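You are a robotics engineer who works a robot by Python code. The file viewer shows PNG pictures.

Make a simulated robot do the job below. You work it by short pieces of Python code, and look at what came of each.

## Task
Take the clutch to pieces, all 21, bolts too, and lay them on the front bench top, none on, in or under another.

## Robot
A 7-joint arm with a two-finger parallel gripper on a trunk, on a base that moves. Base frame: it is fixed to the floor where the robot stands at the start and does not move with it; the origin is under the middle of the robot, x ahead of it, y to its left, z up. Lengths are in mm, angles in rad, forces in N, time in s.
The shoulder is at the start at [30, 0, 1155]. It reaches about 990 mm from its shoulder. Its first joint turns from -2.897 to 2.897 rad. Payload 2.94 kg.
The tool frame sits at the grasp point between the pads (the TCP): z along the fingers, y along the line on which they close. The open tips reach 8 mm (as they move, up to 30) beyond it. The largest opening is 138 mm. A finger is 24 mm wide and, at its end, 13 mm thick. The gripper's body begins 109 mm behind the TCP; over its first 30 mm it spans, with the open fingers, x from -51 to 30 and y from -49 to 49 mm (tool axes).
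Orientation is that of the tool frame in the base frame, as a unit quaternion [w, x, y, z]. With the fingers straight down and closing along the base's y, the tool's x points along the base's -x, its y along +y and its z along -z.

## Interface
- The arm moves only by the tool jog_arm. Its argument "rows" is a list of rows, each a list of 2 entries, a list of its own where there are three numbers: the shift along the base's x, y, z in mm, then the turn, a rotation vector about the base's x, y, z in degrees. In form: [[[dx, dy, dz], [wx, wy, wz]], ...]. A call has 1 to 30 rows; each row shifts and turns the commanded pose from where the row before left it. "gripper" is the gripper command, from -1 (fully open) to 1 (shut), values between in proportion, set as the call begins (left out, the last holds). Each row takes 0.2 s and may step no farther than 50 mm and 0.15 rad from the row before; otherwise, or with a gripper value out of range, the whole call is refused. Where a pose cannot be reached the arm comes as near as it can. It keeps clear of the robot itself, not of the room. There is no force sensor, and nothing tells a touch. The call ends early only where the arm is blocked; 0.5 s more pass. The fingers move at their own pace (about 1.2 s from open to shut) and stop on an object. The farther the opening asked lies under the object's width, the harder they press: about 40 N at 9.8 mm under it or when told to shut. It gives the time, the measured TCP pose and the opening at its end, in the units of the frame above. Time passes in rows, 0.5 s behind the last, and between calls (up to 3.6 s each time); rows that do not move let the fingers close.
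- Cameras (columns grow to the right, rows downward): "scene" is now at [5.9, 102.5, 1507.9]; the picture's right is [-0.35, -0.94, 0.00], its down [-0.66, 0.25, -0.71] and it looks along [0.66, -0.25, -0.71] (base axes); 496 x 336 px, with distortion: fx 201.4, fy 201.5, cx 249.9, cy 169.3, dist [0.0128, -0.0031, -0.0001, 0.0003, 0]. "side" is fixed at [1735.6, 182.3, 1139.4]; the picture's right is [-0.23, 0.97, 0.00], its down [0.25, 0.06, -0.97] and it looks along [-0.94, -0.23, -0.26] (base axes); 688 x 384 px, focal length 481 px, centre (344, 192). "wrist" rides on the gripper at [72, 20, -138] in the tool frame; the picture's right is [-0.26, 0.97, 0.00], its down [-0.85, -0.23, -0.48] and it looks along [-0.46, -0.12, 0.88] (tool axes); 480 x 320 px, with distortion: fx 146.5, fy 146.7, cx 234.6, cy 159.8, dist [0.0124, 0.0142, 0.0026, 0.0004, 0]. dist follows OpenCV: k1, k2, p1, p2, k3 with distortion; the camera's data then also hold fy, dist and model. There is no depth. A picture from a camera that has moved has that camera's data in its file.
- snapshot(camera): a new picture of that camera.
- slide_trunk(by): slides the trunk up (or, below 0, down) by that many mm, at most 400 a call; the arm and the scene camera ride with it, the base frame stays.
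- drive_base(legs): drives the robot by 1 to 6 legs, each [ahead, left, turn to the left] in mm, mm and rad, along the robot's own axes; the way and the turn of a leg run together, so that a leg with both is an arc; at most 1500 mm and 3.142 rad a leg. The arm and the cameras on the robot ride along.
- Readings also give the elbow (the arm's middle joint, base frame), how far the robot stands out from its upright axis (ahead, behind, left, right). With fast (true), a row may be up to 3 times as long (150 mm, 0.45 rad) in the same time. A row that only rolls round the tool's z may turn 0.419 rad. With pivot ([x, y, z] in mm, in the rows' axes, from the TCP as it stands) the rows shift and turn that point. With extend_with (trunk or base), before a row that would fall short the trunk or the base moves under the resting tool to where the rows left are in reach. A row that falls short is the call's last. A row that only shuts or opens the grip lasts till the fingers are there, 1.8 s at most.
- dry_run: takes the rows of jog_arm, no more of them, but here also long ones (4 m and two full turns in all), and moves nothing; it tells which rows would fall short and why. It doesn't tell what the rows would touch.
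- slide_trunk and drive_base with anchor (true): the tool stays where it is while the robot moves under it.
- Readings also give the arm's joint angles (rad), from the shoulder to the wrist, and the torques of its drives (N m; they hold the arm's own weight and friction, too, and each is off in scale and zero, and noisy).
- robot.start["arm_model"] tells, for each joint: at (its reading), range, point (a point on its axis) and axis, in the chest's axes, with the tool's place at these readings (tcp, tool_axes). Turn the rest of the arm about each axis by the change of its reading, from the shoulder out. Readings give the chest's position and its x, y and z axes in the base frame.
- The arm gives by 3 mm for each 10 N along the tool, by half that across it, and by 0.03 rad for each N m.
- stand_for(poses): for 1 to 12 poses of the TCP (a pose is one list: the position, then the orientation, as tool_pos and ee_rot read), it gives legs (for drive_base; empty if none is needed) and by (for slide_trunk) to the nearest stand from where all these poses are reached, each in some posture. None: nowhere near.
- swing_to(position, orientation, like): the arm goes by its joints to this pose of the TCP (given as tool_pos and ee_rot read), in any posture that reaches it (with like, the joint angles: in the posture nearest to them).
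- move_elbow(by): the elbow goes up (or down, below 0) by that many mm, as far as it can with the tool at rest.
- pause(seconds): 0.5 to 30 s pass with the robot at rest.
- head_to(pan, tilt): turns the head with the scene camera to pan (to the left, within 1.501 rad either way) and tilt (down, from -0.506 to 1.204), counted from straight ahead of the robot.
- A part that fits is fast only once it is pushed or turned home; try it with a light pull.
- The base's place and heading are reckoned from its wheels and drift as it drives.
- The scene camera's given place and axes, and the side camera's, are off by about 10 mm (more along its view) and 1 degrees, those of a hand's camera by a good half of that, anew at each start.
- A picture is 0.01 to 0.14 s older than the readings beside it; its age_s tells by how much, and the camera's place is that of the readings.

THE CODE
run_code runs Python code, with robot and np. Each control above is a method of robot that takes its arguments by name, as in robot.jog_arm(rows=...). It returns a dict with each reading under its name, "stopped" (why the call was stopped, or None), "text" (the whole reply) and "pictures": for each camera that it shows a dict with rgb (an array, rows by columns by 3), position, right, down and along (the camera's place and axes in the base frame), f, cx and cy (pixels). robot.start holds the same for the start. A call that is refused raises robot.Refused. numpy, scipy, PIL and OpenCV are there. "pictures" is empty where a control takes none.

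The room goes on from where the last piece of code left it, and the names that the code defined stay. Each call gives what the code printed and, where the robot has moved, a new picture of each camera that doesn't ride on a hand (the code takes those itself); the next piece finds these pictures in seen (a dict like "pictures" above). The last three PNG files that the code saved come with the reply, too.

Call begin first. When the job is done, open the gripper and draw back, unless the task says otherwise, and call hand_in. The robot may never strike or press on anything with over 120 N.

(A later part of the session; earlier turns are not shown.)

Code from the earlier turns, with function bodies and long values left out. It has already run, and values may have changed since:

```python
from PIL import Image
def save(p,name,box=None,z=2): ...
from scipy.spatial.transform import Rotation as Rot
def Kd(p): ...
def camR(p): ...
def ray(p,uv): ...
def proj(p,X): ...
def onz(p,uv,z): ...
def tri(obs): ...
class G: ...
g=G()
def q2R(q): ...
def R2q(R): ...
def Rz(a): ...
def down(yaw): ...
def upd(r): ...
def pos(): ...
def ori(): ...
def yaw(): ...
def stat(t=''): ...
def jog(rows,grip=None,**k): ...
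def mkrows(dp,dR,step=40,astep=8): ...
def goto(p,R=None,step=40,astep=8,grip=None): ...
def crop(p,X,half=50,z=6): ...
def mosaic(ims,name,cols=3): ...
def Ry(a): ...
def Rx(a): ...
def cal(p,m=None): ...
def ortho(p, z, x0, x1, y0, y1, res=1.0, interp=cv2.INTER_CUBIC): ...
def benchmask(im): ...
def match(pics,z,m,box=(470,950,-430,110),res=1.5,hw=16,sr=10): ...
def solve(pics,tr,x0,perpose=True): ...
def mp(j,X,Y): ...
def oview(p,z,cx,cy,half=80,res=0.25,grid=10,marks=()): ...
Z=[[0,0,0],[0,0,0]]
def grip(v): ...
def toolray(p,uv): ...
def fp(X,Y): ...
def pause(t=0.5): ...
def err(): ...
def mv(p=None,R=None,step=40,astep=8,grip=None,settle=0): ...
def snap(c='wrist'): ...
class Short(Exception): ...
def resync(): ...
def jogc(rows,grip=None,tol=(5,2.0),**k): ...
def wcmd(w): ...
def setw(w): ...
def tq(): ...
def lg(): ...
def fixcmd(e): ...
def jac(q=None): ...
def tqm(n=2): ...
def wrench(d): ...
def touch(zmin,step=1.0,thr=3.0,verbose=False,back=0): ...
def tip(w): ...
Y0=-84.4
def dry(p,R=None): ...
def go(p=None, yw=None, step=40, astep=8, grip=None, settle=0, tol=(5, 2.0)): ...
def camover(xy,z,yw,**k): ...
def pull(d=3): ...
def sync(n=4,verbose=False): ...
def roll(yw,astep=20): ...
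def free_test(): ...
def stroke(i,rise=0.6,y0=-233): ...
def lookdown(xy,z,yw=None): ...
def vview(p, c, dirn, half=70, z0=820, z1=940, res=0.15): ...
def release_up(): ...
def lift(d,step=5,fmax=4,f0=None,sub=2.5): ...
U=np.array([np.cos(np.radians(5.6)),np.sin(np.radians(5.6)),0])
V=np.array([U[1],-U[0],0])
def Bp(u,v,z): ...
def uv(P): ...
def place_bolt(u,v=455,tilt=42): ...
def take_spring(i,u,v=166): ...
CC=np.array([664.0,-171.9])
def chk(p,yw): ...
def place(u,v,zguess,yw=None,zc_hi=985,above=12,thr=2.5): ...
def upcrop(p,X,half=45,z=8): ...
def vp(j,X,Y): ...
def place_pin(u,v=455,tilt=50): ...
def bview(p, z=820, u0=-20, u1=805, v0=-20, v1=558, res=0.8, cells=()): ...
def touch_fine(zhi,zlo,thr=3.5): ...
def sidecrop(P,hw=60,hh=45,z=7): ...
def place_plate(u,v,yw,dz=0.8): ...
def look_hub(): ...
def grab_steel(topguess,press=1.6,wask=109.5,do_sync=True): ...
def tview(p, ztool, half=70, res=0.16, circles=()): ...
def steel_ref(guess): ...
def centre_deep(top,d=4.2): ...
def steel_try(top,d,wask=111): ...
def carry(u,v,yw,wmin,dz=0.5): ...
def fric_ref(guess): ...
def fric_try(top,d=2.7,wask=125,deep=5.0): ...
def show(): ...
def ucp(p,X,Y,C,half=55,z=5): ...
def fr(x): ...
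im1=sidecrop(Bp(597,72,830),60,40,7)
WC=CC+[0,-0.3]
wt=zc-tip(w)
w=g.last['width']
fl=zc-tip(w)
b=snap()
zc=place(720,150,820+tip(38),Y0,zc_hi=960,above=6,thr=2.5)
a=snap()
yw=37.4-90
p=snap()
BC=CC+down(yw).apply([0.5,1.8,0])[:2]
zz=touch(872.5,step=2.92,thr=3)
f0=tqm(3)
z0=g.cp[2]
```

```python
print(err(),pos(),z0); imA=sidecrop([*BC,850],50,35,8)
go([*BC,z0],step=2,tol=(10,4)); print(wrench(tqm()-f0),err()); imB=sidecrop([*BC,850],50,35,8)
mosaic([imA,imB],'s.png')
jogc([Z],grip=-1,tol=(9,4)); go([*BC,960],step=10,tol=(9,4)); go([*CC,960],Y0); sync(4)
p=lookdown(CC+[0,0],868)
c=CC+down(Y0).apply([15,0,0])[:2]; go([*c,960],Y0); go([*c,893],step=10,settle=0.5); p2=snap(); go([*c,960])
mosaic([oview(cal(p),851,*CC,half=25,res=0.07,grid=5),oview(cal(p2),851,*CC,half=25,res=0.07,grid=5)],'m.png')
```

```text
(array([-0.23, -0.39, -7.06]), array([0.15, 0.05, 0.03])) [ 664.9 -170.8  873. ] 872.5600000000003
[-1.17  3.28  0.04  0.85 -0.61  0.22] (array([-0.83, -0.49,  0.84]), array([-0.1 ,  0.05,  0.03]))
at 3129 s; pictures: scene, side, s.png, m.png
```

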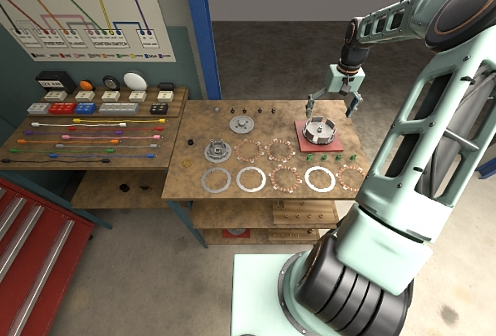

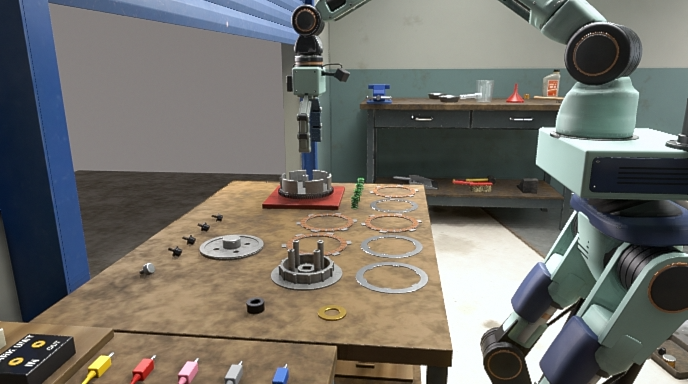

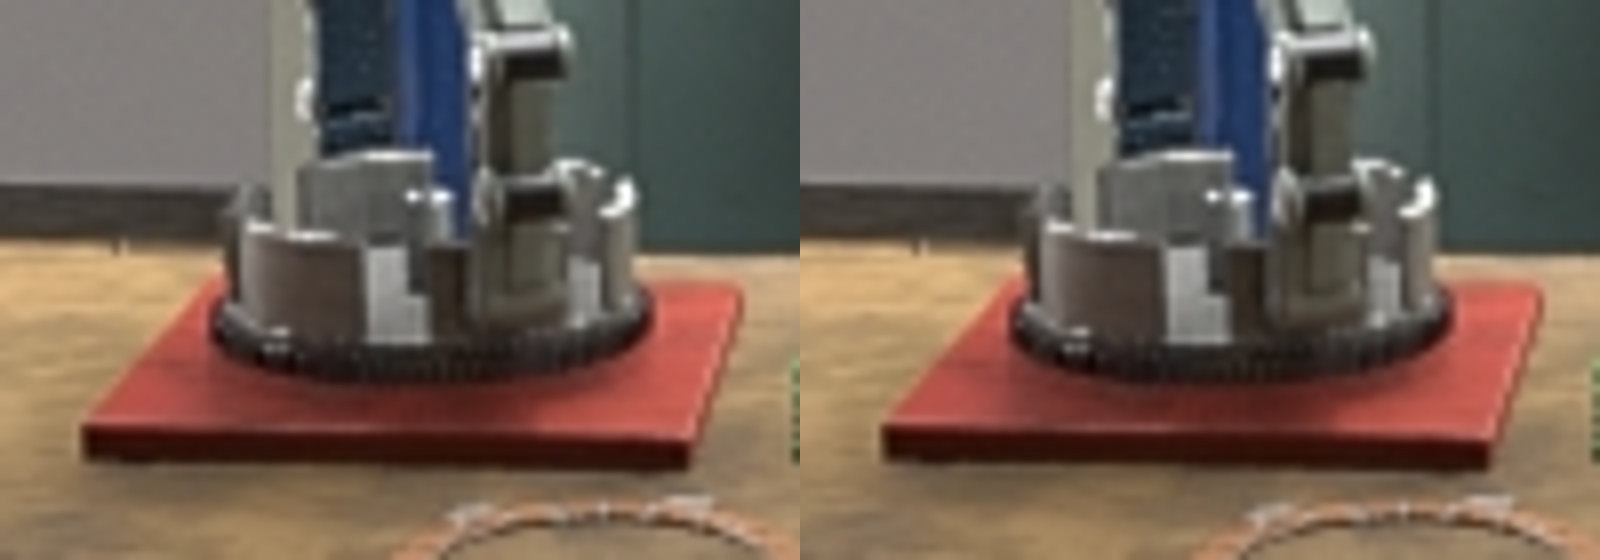

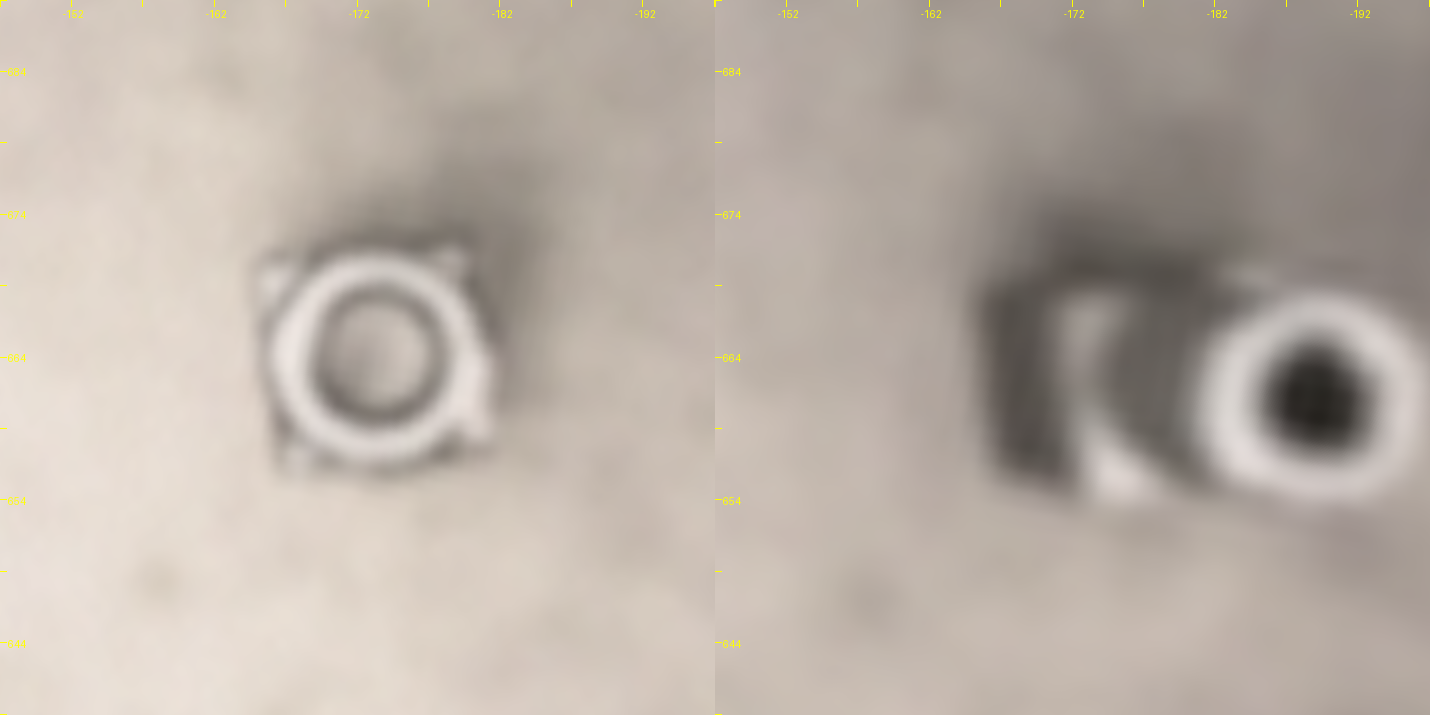

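```python
yw=37.4-90
go([*BC,960],yw); setw(138); sync(6); go([*BC,896],step=10); zz=touch(872.5,step=2.93,thr=3); assert zz is None
f0=tqm(3); setw(110); pause(); print(g.last['width'],wrench(tqm()-f0),err()); z0=g.cp[2]; zr=pos()[2]
def sidem(n=3): return np.mean([snap('side')['rgb'].astype(float) for _ in range(n)],0)
I0=sidem()
for k in range(16):
    go(g.cp+[0,0,1.5],tol=(22,6)); f=wrench(tqm(2)-f0); print('%.1f'%(g.cp[2]-z0),'rose %.1f'%(pos()[2]-zr),f,g.last['width'])
    if f[2]<-36 or pos()[2]-zr>5: break
I1=sidem()
mosaic([Image.fromarray(x_.astype(np.uint8)).crop((255,155,355,220)).resize((800,520),Image.BICUBIC) for x_ in (I0,I1)],'s.png',1)
```

```text
123.8 [-0.83  1.63 -0.2  -1.78  1.09 -0.39] (array([-0.53, -0.49,  1.44]), array([-0.46,  0.36, -0.48]))
1.5 rose 0.0 [-2.97 -1.45  0.64 -0.35 -0.13  0.06] 123.8
3.0 rose 0.2 [-2.61 -3.16 -1.88  0.09  0.14 -0.06] 124.0
4.5 rose 1.5 [-2.97 -3.85 -5.71  0.29  0.03 -0.07] 123.7
6.0 rose 2.6 [-2.89 -1.01 -5.72 -0.44 -0.19  0.03] 124.0
7.5 rose 4.7 [-3.31 -1.72 -6.97 -0.2  -0.3   0.06] 124.1
9.0 rose 3.6 [-3.48  1.53 -7.15 -0.31 -0.2   0.09] 123.8
10.5 rose 7.1 [-3.76  2.84 -6.98 -0.5  -0.23  0.1 ] 123.8
at 3162 s; pictures: scene, side, s.png
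```

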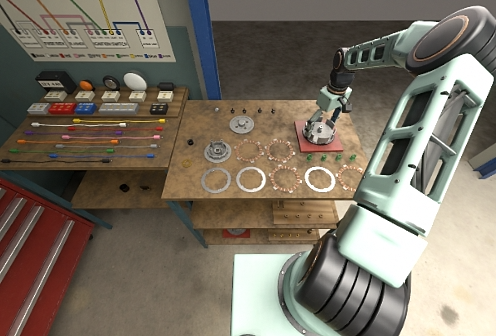

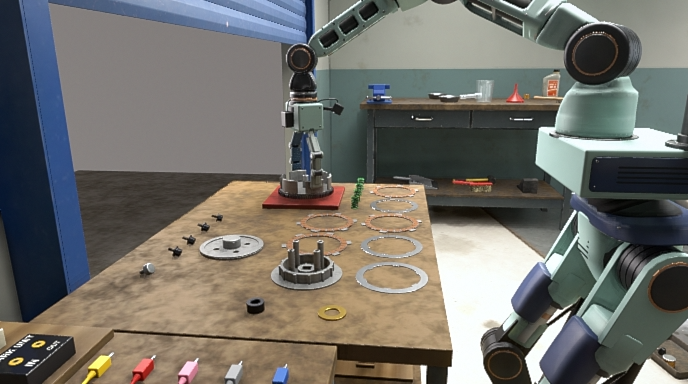

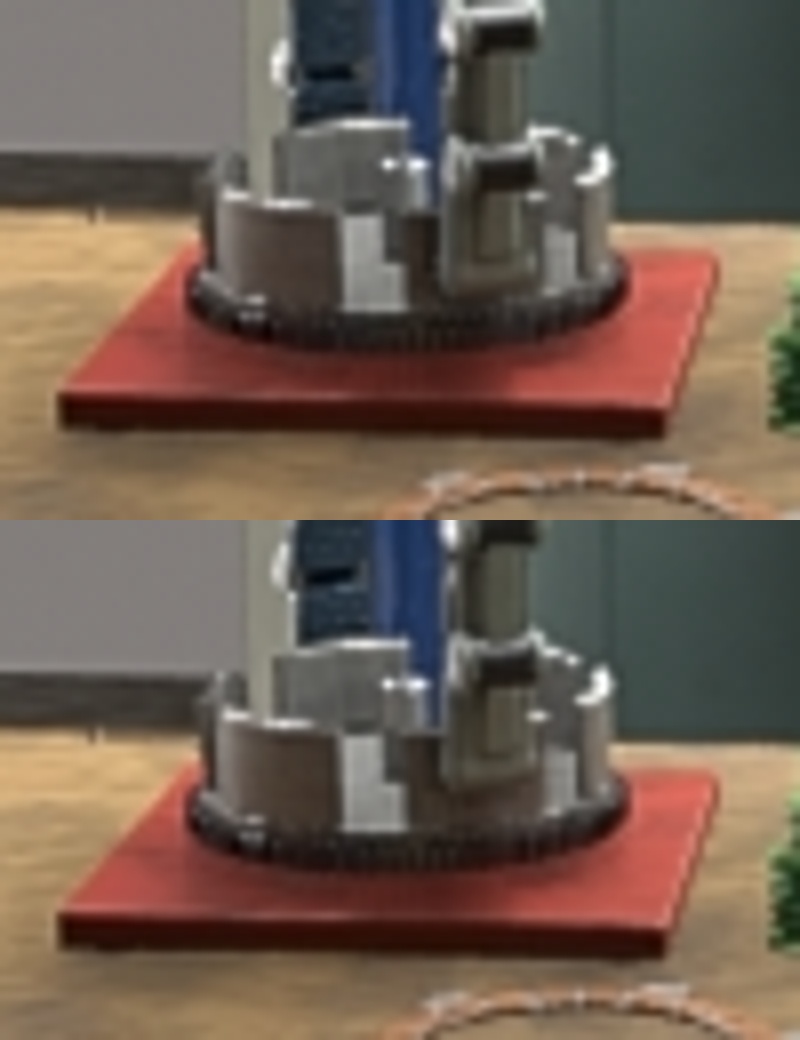

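```python
jogc([Z],grip=-1,tol=(9,4)); go([*BC,925],step=10,tol=(9,4)); sync(6,True); go([*BC,896],step=10); zz=touch(870,step=2.88,thr=3); assert zz is None
f0=tqm(3); setw(117); pause(); print(g.last['width'],wrench(tqm()-f0),err()); z0=g.cp[2]; zr=pos()[2]
I0=sidem()
for k in range(16):
    go(g.cp+[0,0,1.5],tol=(22,6)); f=wrench(tqm(2)-f0); print('%.1f'%(g.cp[2]-z0),'rose %.1f'%(pos()[2]-zr),f,g.last['width'])
    if f[2]<-36 or pos()[2]-zr>5: break
I1=sidem()
mosaic([Image.fromarray(x_.astype(np.uint8)).crop((255,155,355,220)).resize((800,520),Image.BICUBIC) for x_ in (I0,I1)],'s.png',1)
```

```text
sync [ 0.37  0.81  0.22 -0.03  0.06 -0.21]
124.2 [-1.18 -1.1  -0.2  -0.16  0.21 -0.04] (array([-0.43, -1.79,  0.62]), array([-0.31,  0.41, -0.02]))
1.5 rose 0.0 [-3.6  -4.46 -1.27  0.62 -0.63  0.28] 123.8
3.0 rose 0.8 [-4.45 -2.06 -4.96  0.53 -0.58  0.27] 123.8
4.5 rose 1.5 [-2.33 -1.02 -6.01  0.7  -0.53  0.24] 123.8
6.0 rose 2.4 [-1.46 -0.09 -8.99  0.68 -0.54  0.2 ] 123.8
7.5 rose 2.3 [ -0.84   0.76 -11.62   0.53  -0.42   0.17] 123.8
9.0 rose 2.8 [  0.49   3.72 -15.36  -0.62   0.25  -0.12] 123.8
10.5 rose 3.6 [  0.45   3.7  -16.06  -0.52   0.2   -0.12] 123.8
12.0 rose 4.1 [ -0.43   0.65 -17.43   0.65  -0.31   0.14] 123.8
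13.5 rose 4.3 [  0.04   3.21 -20.6   -0.34   0.08  -0.08] 123.8
15.0 rose 4.5 [ -0.84   1.45 -22.34   0.4   -0.34   0.09] 123.8
16.5 rose 5.5 [ -1.12   0.65 -24.54   0.72  -0.46   0.14] 123.6
at 3201 s; pictures: scene, side, s.png
```

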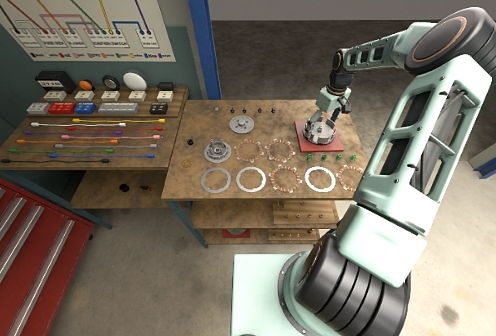

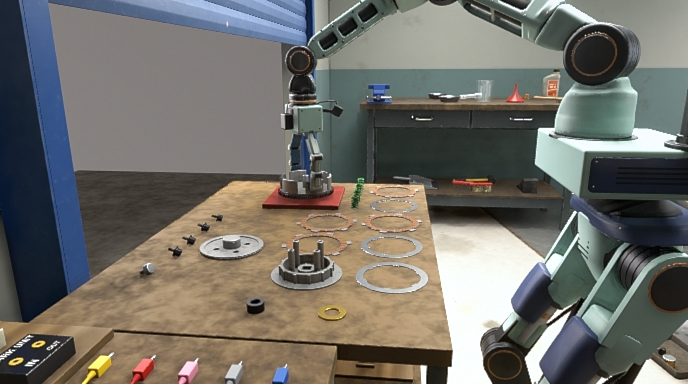

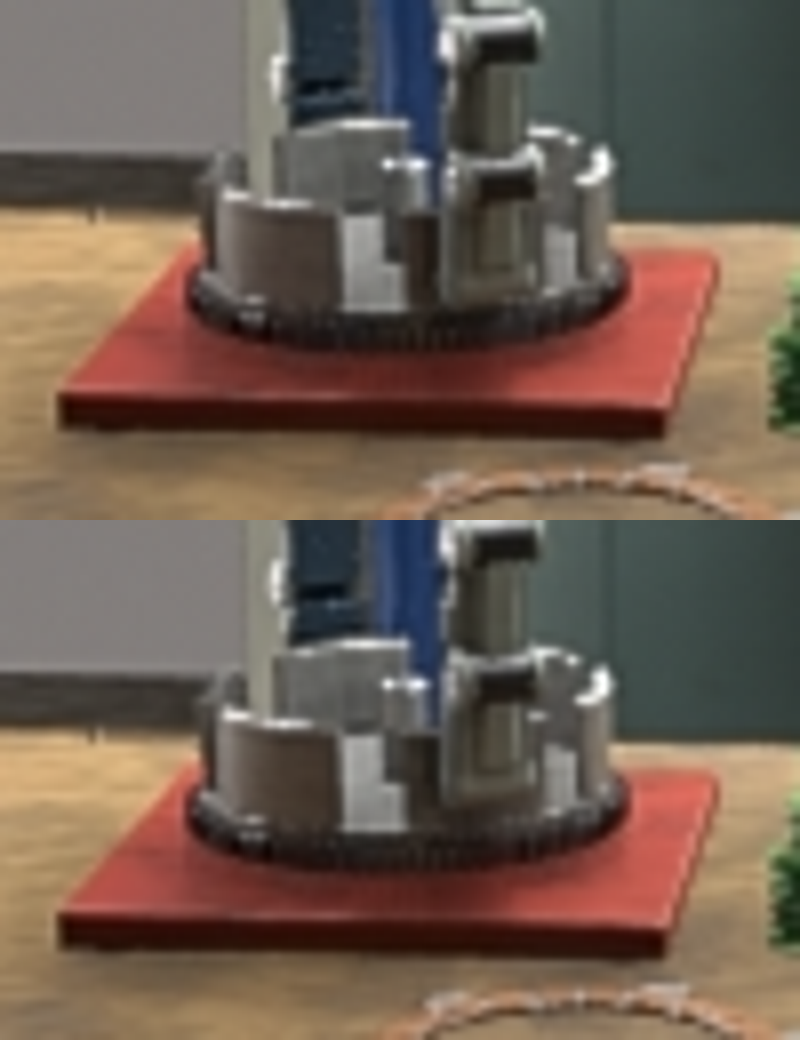

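```python
go(g.cp+[0,0,-11],step=2,tol=(22,6)); print(wrench(tqm()-f0),err())
jogc([Z],grip=-1,tol=(9,4)); go([*BC,960],step=10,tol=(9,4)); go(Bp(176,150,990),Y0,tol=(9,4)); sync(4,True)
Rt=Rot.from_rotvec(np.cross([0,0,-1],V)*np.radians(63))*down(Y0)
P=Bp(176,150,874); t=dry(P+[0,0,70],Rt); print(t); assert 'every row' in t
mv(P+[0,0,70],Rt,step=15,astep=5); print(g.last['joint angles'],g.last['elbow'])
t=dry(P,Rt); print(t); assert 'every row' in t
mv(P+[0,0,20],step=8); zz=touch(874,step=3.99,thr=3); print(zz)
ps=snap(); print(cal(ps)['position'],uv(cal(ps)['position']))
mv(P+[0,0,90],step=12); mv(Bp(176,150,1000),down(Y0),step=15,astep=5); g.yw=Y0
vview(cal(ps),CC,-U,half=110,z0=795,z1=905,res=0.16).save('v.png')
```

```text
[-0.85  7.34 -6.84 -0.66  0.39 -0.17] (array([-0.03, -1.39,  1.02]), array([-0.15,  0.2 ,  0.14]))
sync [-0.1  -0.34  0.78 -0.    0.08  0.17]
every row is in reach
[1.335, 0.81, 0.649, 2.546, -0.552, -0.883, -0.487] [512.1, 315.0, 1383.8]
every row is in reach
None
[655.48 114.32 877.53] [195.94   4.82]
at 3229 s; pictures: scene, side, v.png
```

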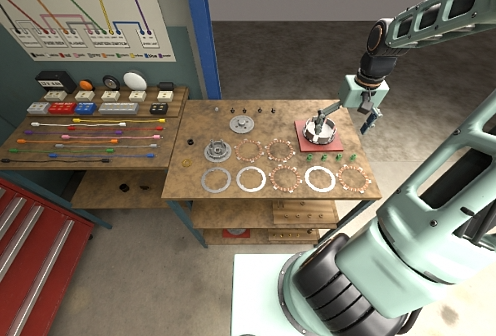

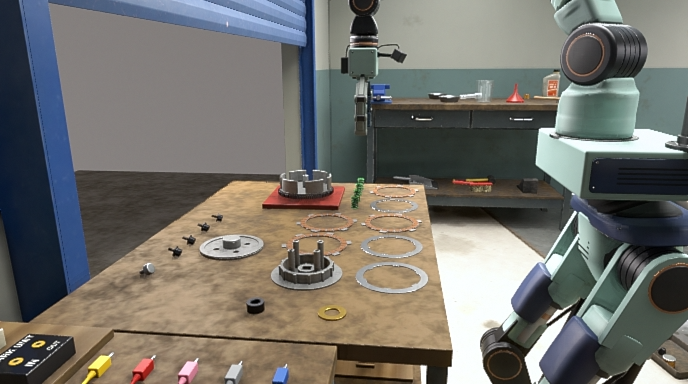

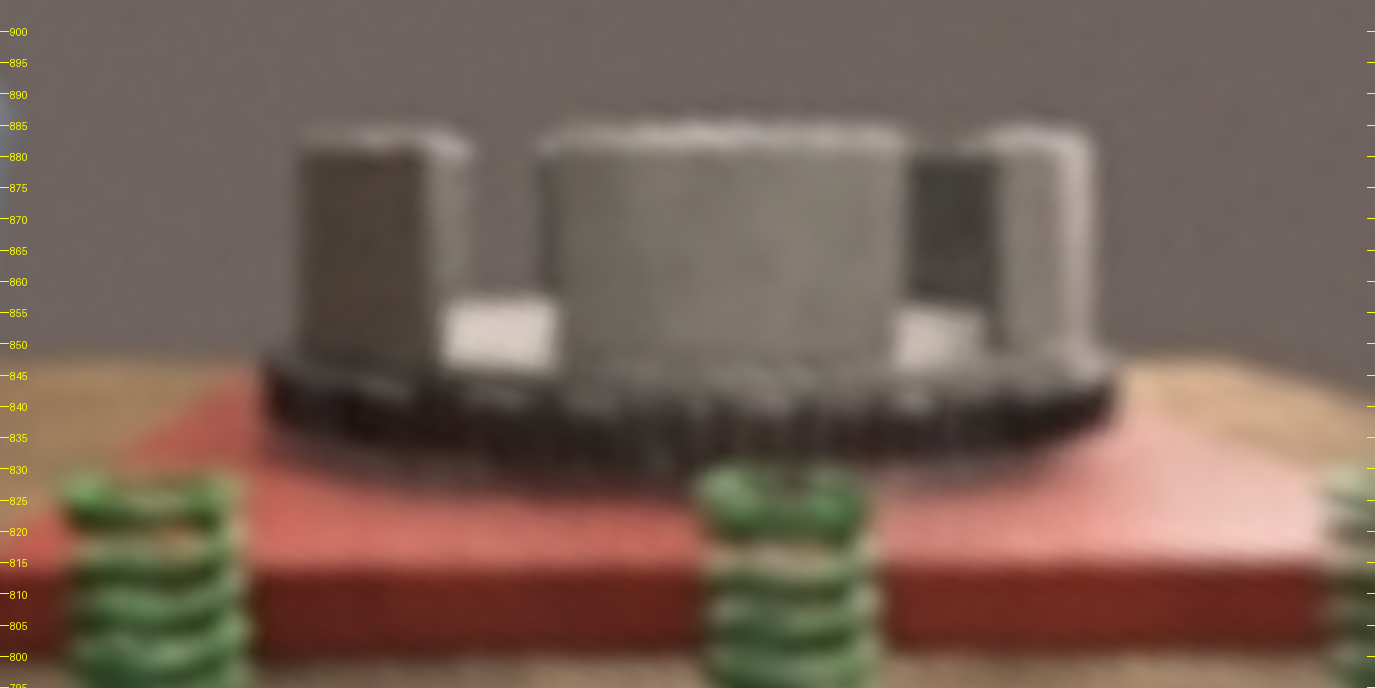

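```python
ims=[]
for (u,v),box in [((590,215),(385,805)),((210,215),(-15,405))]:
    go(Bp(u,v,1040),Y0,step=25); camover(Bp(u,v,0)[:2],1090,Y0,step=25,settle=0.5); p=snap()
    ims.append(bview(cal(p),822,u0=box[0],u1=box[1],v0=-15,v1=545,res=0.55))
mosaic(ims,'m.png')
go(Bp(380,20,1130),Y0,step=25); pause(10)
S=snap('side'); save(S,'s.png',(110,155,460,345),4)
```

```text
at 3254 s; pictures: scene, side, m.png, s.png
```

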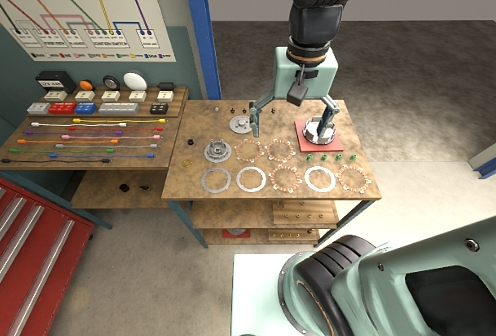

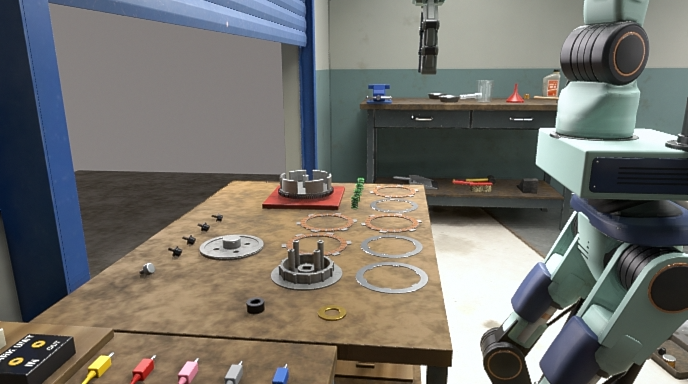

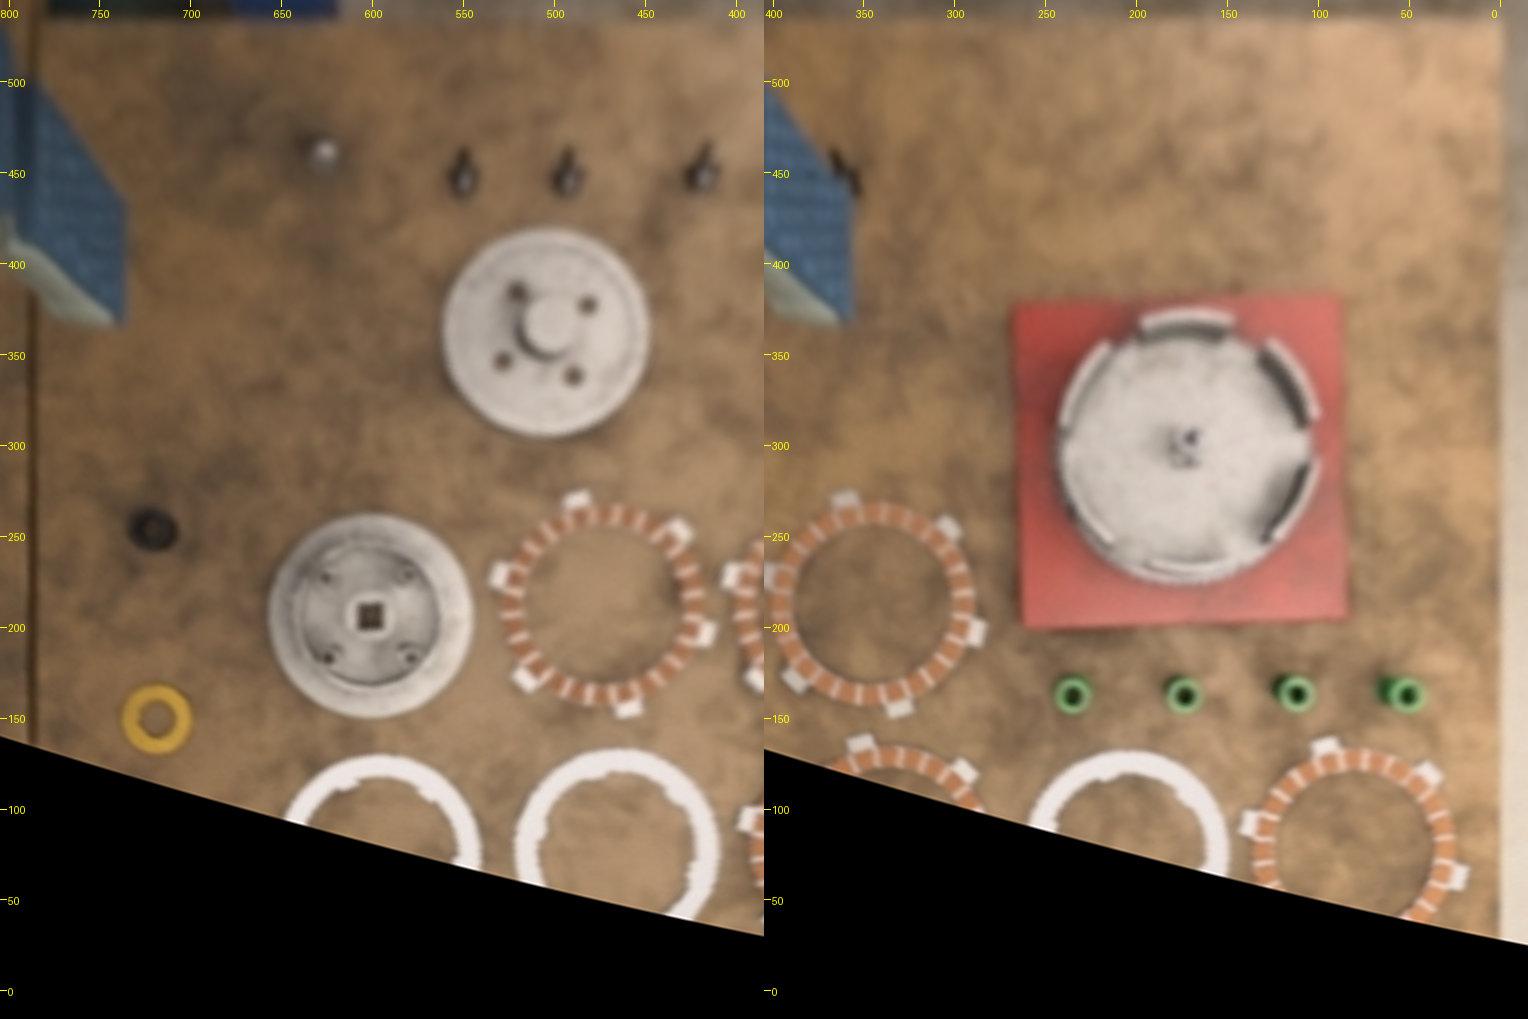

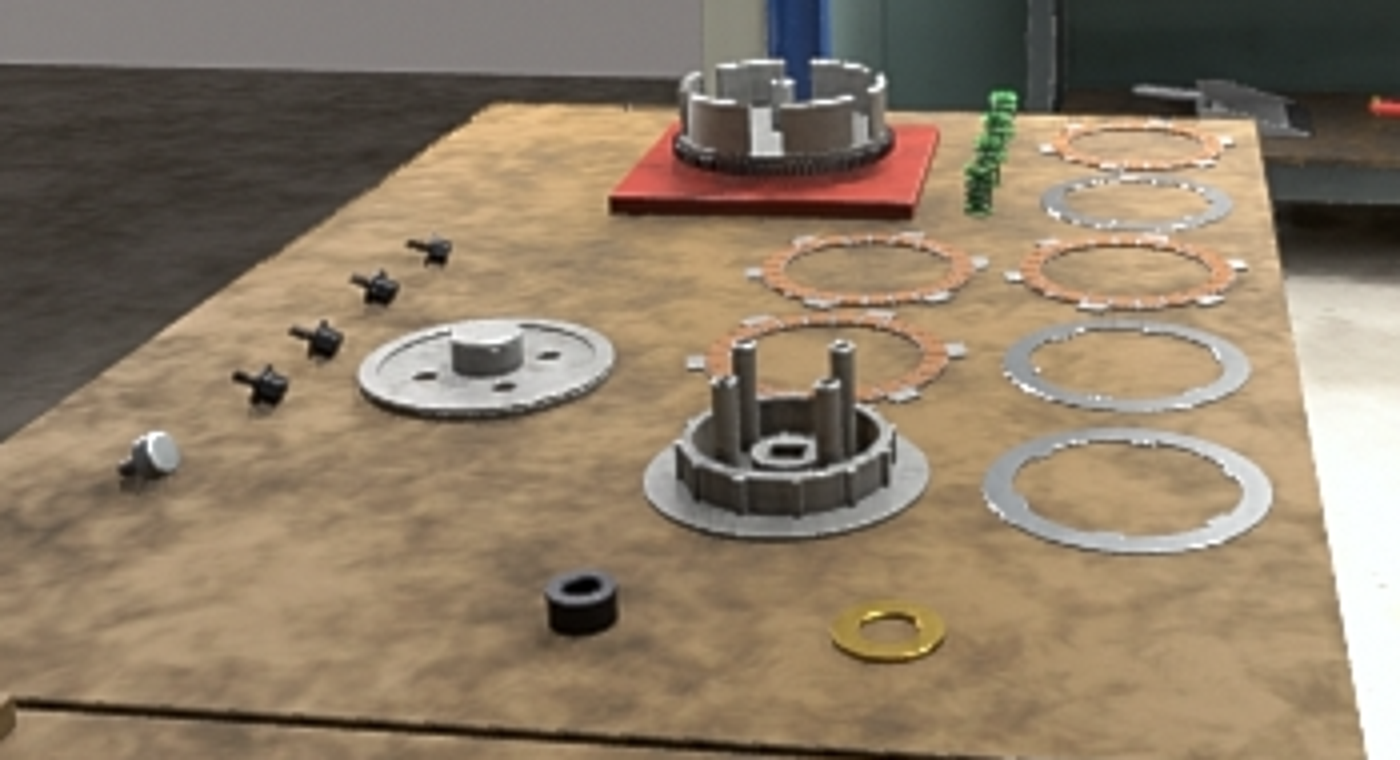

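```python
HC=np.array([1079.0,-46.5]); yw=-83.1
go([*HC,960],yw,grip=wcmd(37),step=25); setw(37); sync(6); w=g.last['width']; assert 35<w<39
go([*HC,877+tip(w)],step=10,settle=0.5); p=snap()
tview(p,p['cp'][2]-871.5,half=45,res=0.12,circles=(0.5,27.9)).save('o.png')
```

```text
TEXT ['out of reach, approached as far as the arm can: row 14 (row 14: joint 1 at its end (1 is at the shoulder); short by 11.0 mm and 0.0 rad)']
t: 3259.5
tool_pos: [1072.9, -41.2, 968.1]
ee_rot: [0.0, 0.666, 0.746, -0.001]
width: 36.7
joint angles: [-2.861, -1.37, -1.562, 1.513, -1.372, 1.592, 1.22]
joint torques: [0.24, 18.33, 9.37, -1.69, -0.1, -0.04, 0.05]
elbow: [738.7, 71.9, 1224.8]
out of reach, approached as far as the arm can: row 14 (row 14: joint 1 at its end (1 is at the shoulder); short by 11.0 mm and 0.0 rad)
joints allow a turn about the tool's z of: [1.745, -4.189]
trunk travel left (down, up): [-375.0, 79.0]
robot x, y, heading: [767.5, 454.8, -1.468]
stands out: [577.0, 283.0, 302.0, 283.0]
chest position: [768.5, 456.9, 1155.2]
chest axes: [[0.1008, -0.9949, 0.0001], [0.9949, 0.1008, 0.0], [0.0, 0.0001, 1.0]]
head pan, tilt: [0.0, 0.998]
Traceback (most recent call last):
  File "code91", line 3, in <module>
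    go([*HC,960],yw,grip=wcmd(37),step=25); setw(37); sync(6); w=g.last['width']; assert 35<w<39
    ~~^^^^^^^^^^^^^^^^^^^^^^^^^^^^^^^^^^^^
  File "code22", line 14, in go
    for i in range(0,n,30): r=jogc(rows[i:i+30],grip,tol=tol)
                              ~~~~^^^^^^^^^^^^^^^^^^^^^^^^^^^
  File "code13", line 13, in jogc
    print(r['text']); raise Short(f'off by {e}')
                      ^^^^^^^^^^^^^^^^^^^^^^^^^^
Short: off by (array([-6.1,  5.3,  8.1]), array([-0.09,  0.08, -0.41]))
at 3259 s; pictures: scene, side
```

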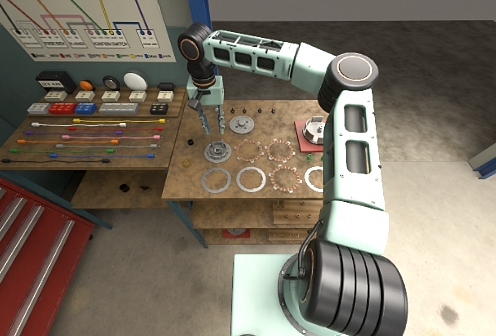

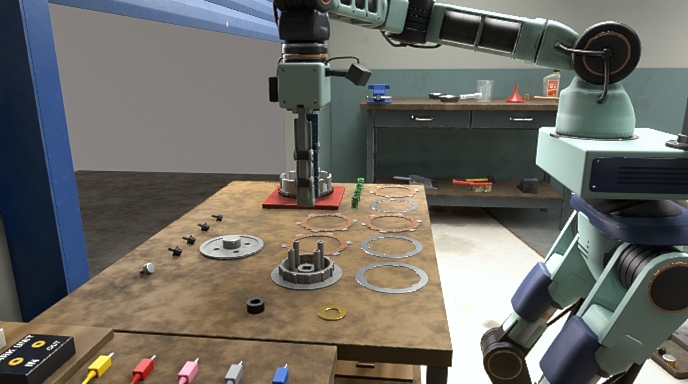

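```python
resync(); g.yw=yaw()
P=Bp(380,100,1160); t=dry(P,down(Y0)); print(t); assert 'every row' in t
go(P,Y0,step=25); print(g.last['joint angles'],g.last['elbow'])
r=upd(robot.swing_to(position=[float(x_) for x_ in P],orientation=[float(x_) for x_ in R2q(down(Y0))],like=[-0.1,0.1,0,1.9,0,1.15,0])); print(r['text'])
pause(1); resync(); g.yw=yaw()
```

```text
every row is in reach
[-2.128, -1.012, -1.185, 1.85, -0.922, 1.726, 1.002] [555.9, 215.2, 1354.7]
t: 3267.8
tool_pos: [848.1, 37.2, 1159.5]
ee_rot: [0.001, 0.671, 0.742, -0.001]
width: 36.7
joint angles: [-0.209, 0.054, -0.119, 1.847, 0.005, 1.239, 0.093]
joint torques: [-0.15, -10.19, -0.7, -7.55, -0.06, -0.04, 0.06]
elbow: [783.5, 373.7, 1510.7]
trunk travel left (down, up): [-375.0, 79.0]
robot x, y, heading: [767.5, 454.8, -1.468]
stands out: [475.0, 283.0, 283.0, 283.0]
chest position: [768.4, 456.8, 1154.9]
chest axes: [[0.1008, -0.9949, 0.0001], [0.9949, 0.1008, 0.0001], [-0.0001, 0.0001, 1.0]]
head pan, tilt: [0.0, 0.998]
at 3269 s; pictures: scene, side
```

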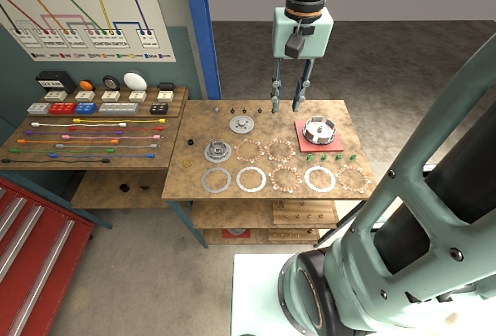

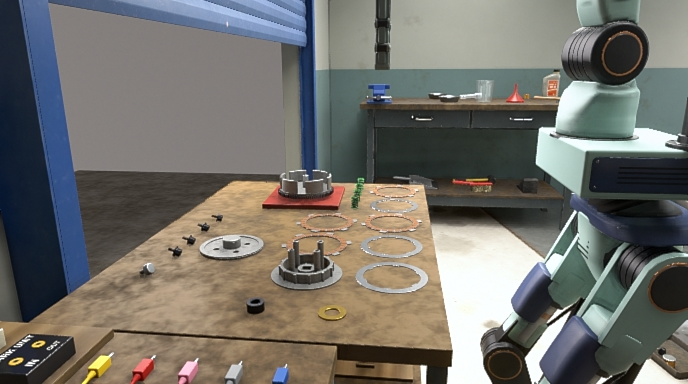

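```python
go(Bp(400,200,1080),Y0,step=25); chk([*HC,960],yw)
go([*HC,960],yw,step=25); sync(8,True); w=g.last['width']; assert 35<w<39
go([*HC,879+tip(w)],step=10,settle=0.5); p=snap(); print(g.last['joint angles'],err())
tview(p,p['cp'][2]-871.5,half=45,res=0.12,circles=(0.5,27.9)).save('o.png')
```

```text
sync [-0.59  1.26  0.36 -0.09 -0.08 -0.28]
[-0.496, 0.782, -0.028, 1.506, 0.026, 0.855, 0.44] (array([-0.2 ,  0.2 ,  1.26]), array([-0.  ,  0.  , -0.01]))
at 3284 s; pictures: scene, side, o.png
```

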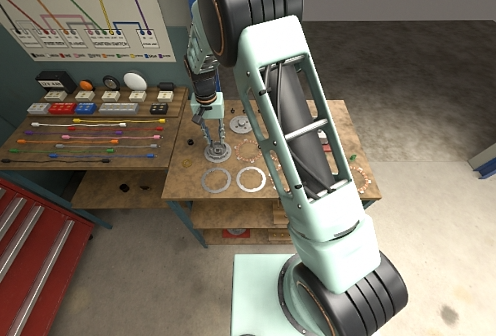

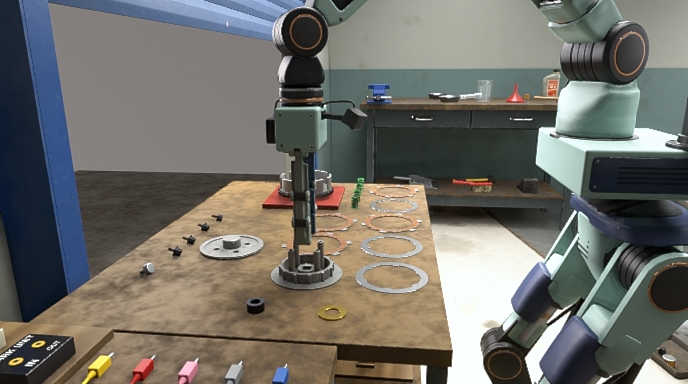

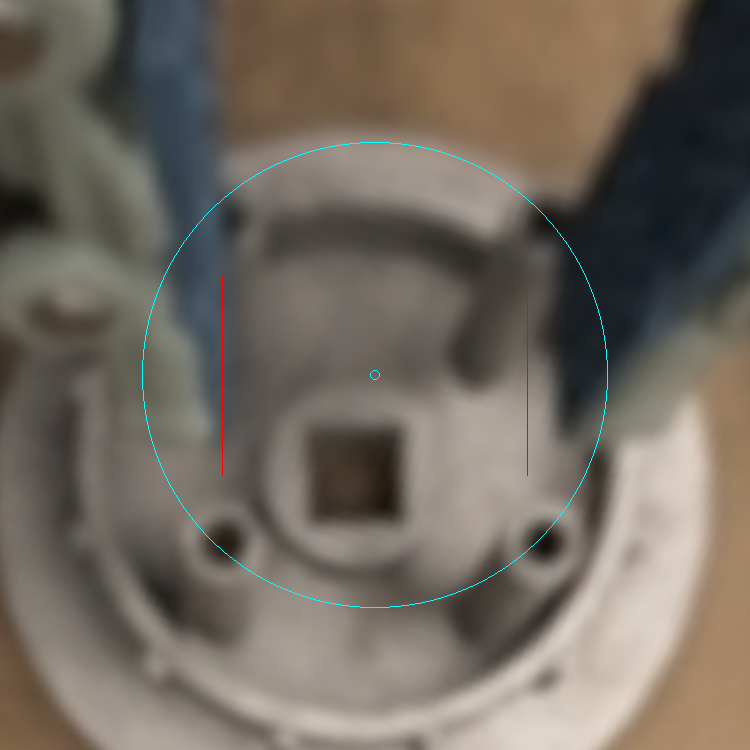

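```python
HC=HC+down(yw).apply([0.4,-0.8,0])[:2]; go([*HC,g.cp[2]]); setw(35); w=g.last['width']
zz=touch(836+tip(w),step=2.5,thr=3); assert zz is None,zz
zc=touch_fine(835+tip(w),821+tip(w)); print('floor',zc-tip(w))
go([*HC,zc+3]); f0=tqm(3); go([*HC,zc+0.3],step=1); im0=sidecrop([*HC,840],50,35,8); setw(23); print(g.last['width']); z0=g.cp[2]
lift(8,step=2,fmax=5,f0=f0,sub=1); print(g.last['width']); im1=sidecrop([*HC,840],50,35,8)
mosaic([im0,im1],'s.png')
```

```text
Traceback (most recent call last):
  File "code94", line 4, in <module>
    zc=touch_fine(835+tip(w),821+tip(w)); print('floor',zc-tip(w))
  File "code55", line 19, in touch_fine
    else: raise Short('no touch')
          ^^^^^^^^^^^^^^^^^^^^^^^
Short: no touch
at 3335 s; pictures: scene, side
```

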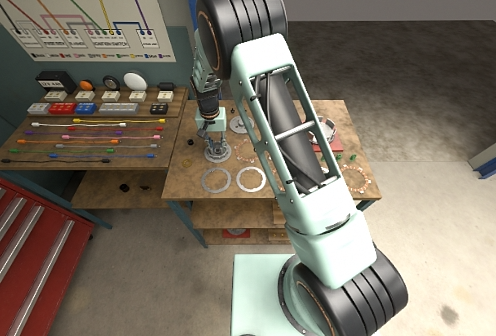

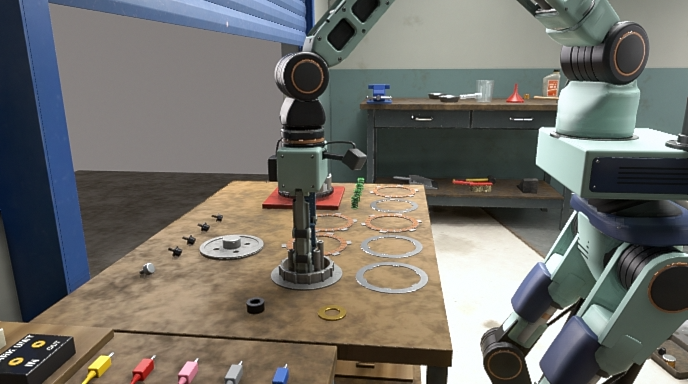

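```python
print(err()); go([*HC,828+tip(30)],step=3); f0=tqm(3); im0=sidecrop([*HC,840],50,35,8); setw(23); print(g.last['width']); z0=g.cp[2]
lift(8,step=2,fmax=5,f0=f0,sub=1); print(g.last['width']); im1=sidecrop([*HC,840],50,35,8)
mosaic([im0,im1],'s.png')
```

```text
(array([-0.56, -0.7 ,  0.71]), array([ 0.  ,  0.  , -0.01]))
26.2
lift [np.float64(-2.0), np.float64(-1.2), np.float64(-1.5), np.float64(-1.7)]
26.2
at 3343 s; pictures: scene, side, s.png
```

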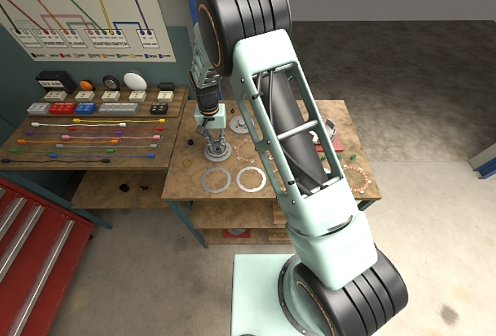

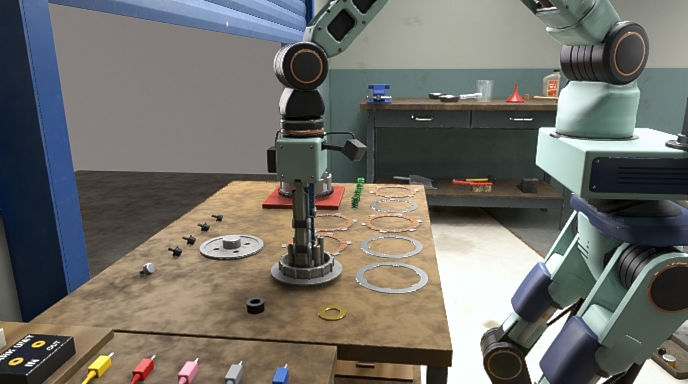

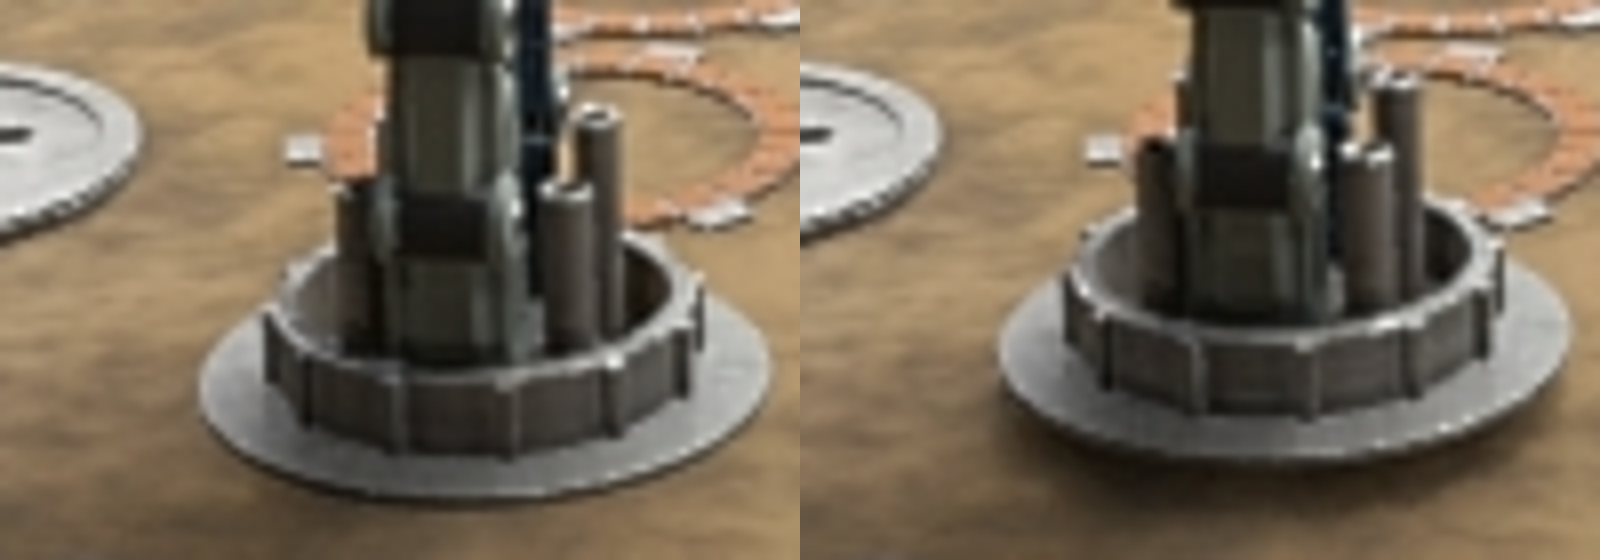

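```python
go([*HC,z0-0.3],step=1.2,settle=0.5); setw(31); setw(35); go(g.cp+[0,0,60],step=5); go([g.cp[0],g.cp[1],1000],step=20)
go(Bp(420,190,1080),Y0,step=25,grip=-1); go(Bp(400,130,1160),Y0,step=25); pause(8); print(g.last['width'],g.last['joint angles'])
p=snap(); bview(cal(p),822,res=0.7).save('o.png')
S=snap('side'); save(S,'s.png',(110,155,460,345),4)
```

```text
137.5 [-0.218, 0.141, -0.093, 1.74, 0.012, 1.26, 0.124]
at 3362 s; pictures: scene, side, o.png, s.png
```

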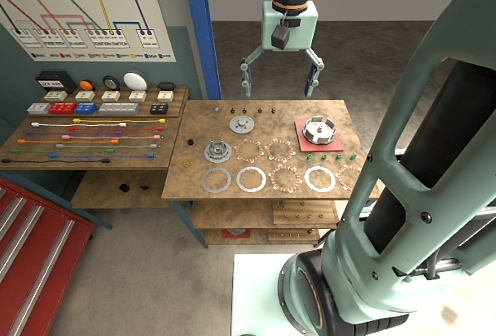

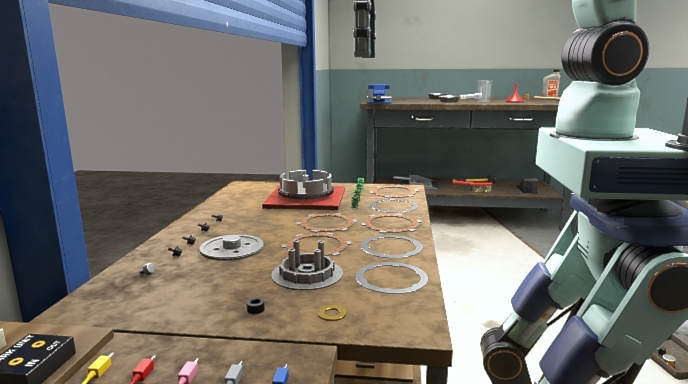

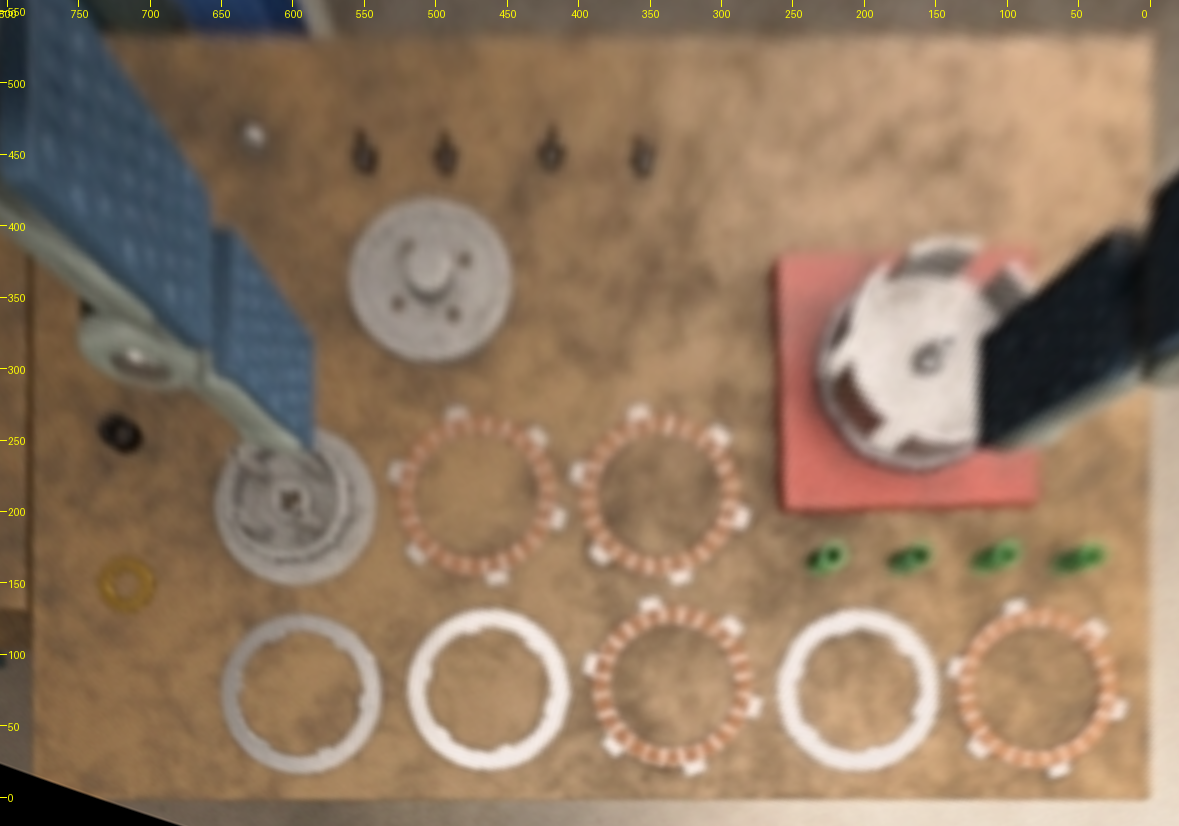

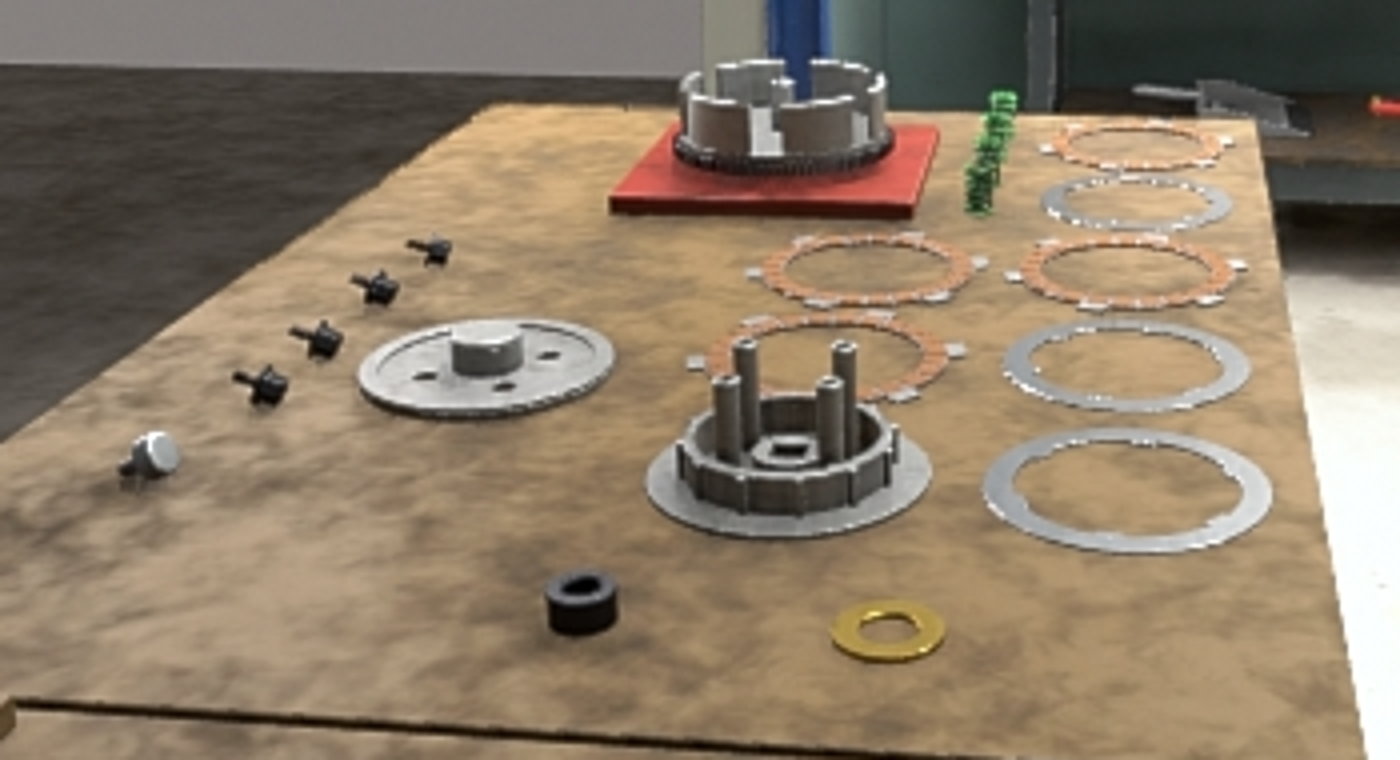

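Request:
hand_in()

```text
Handed in.
```

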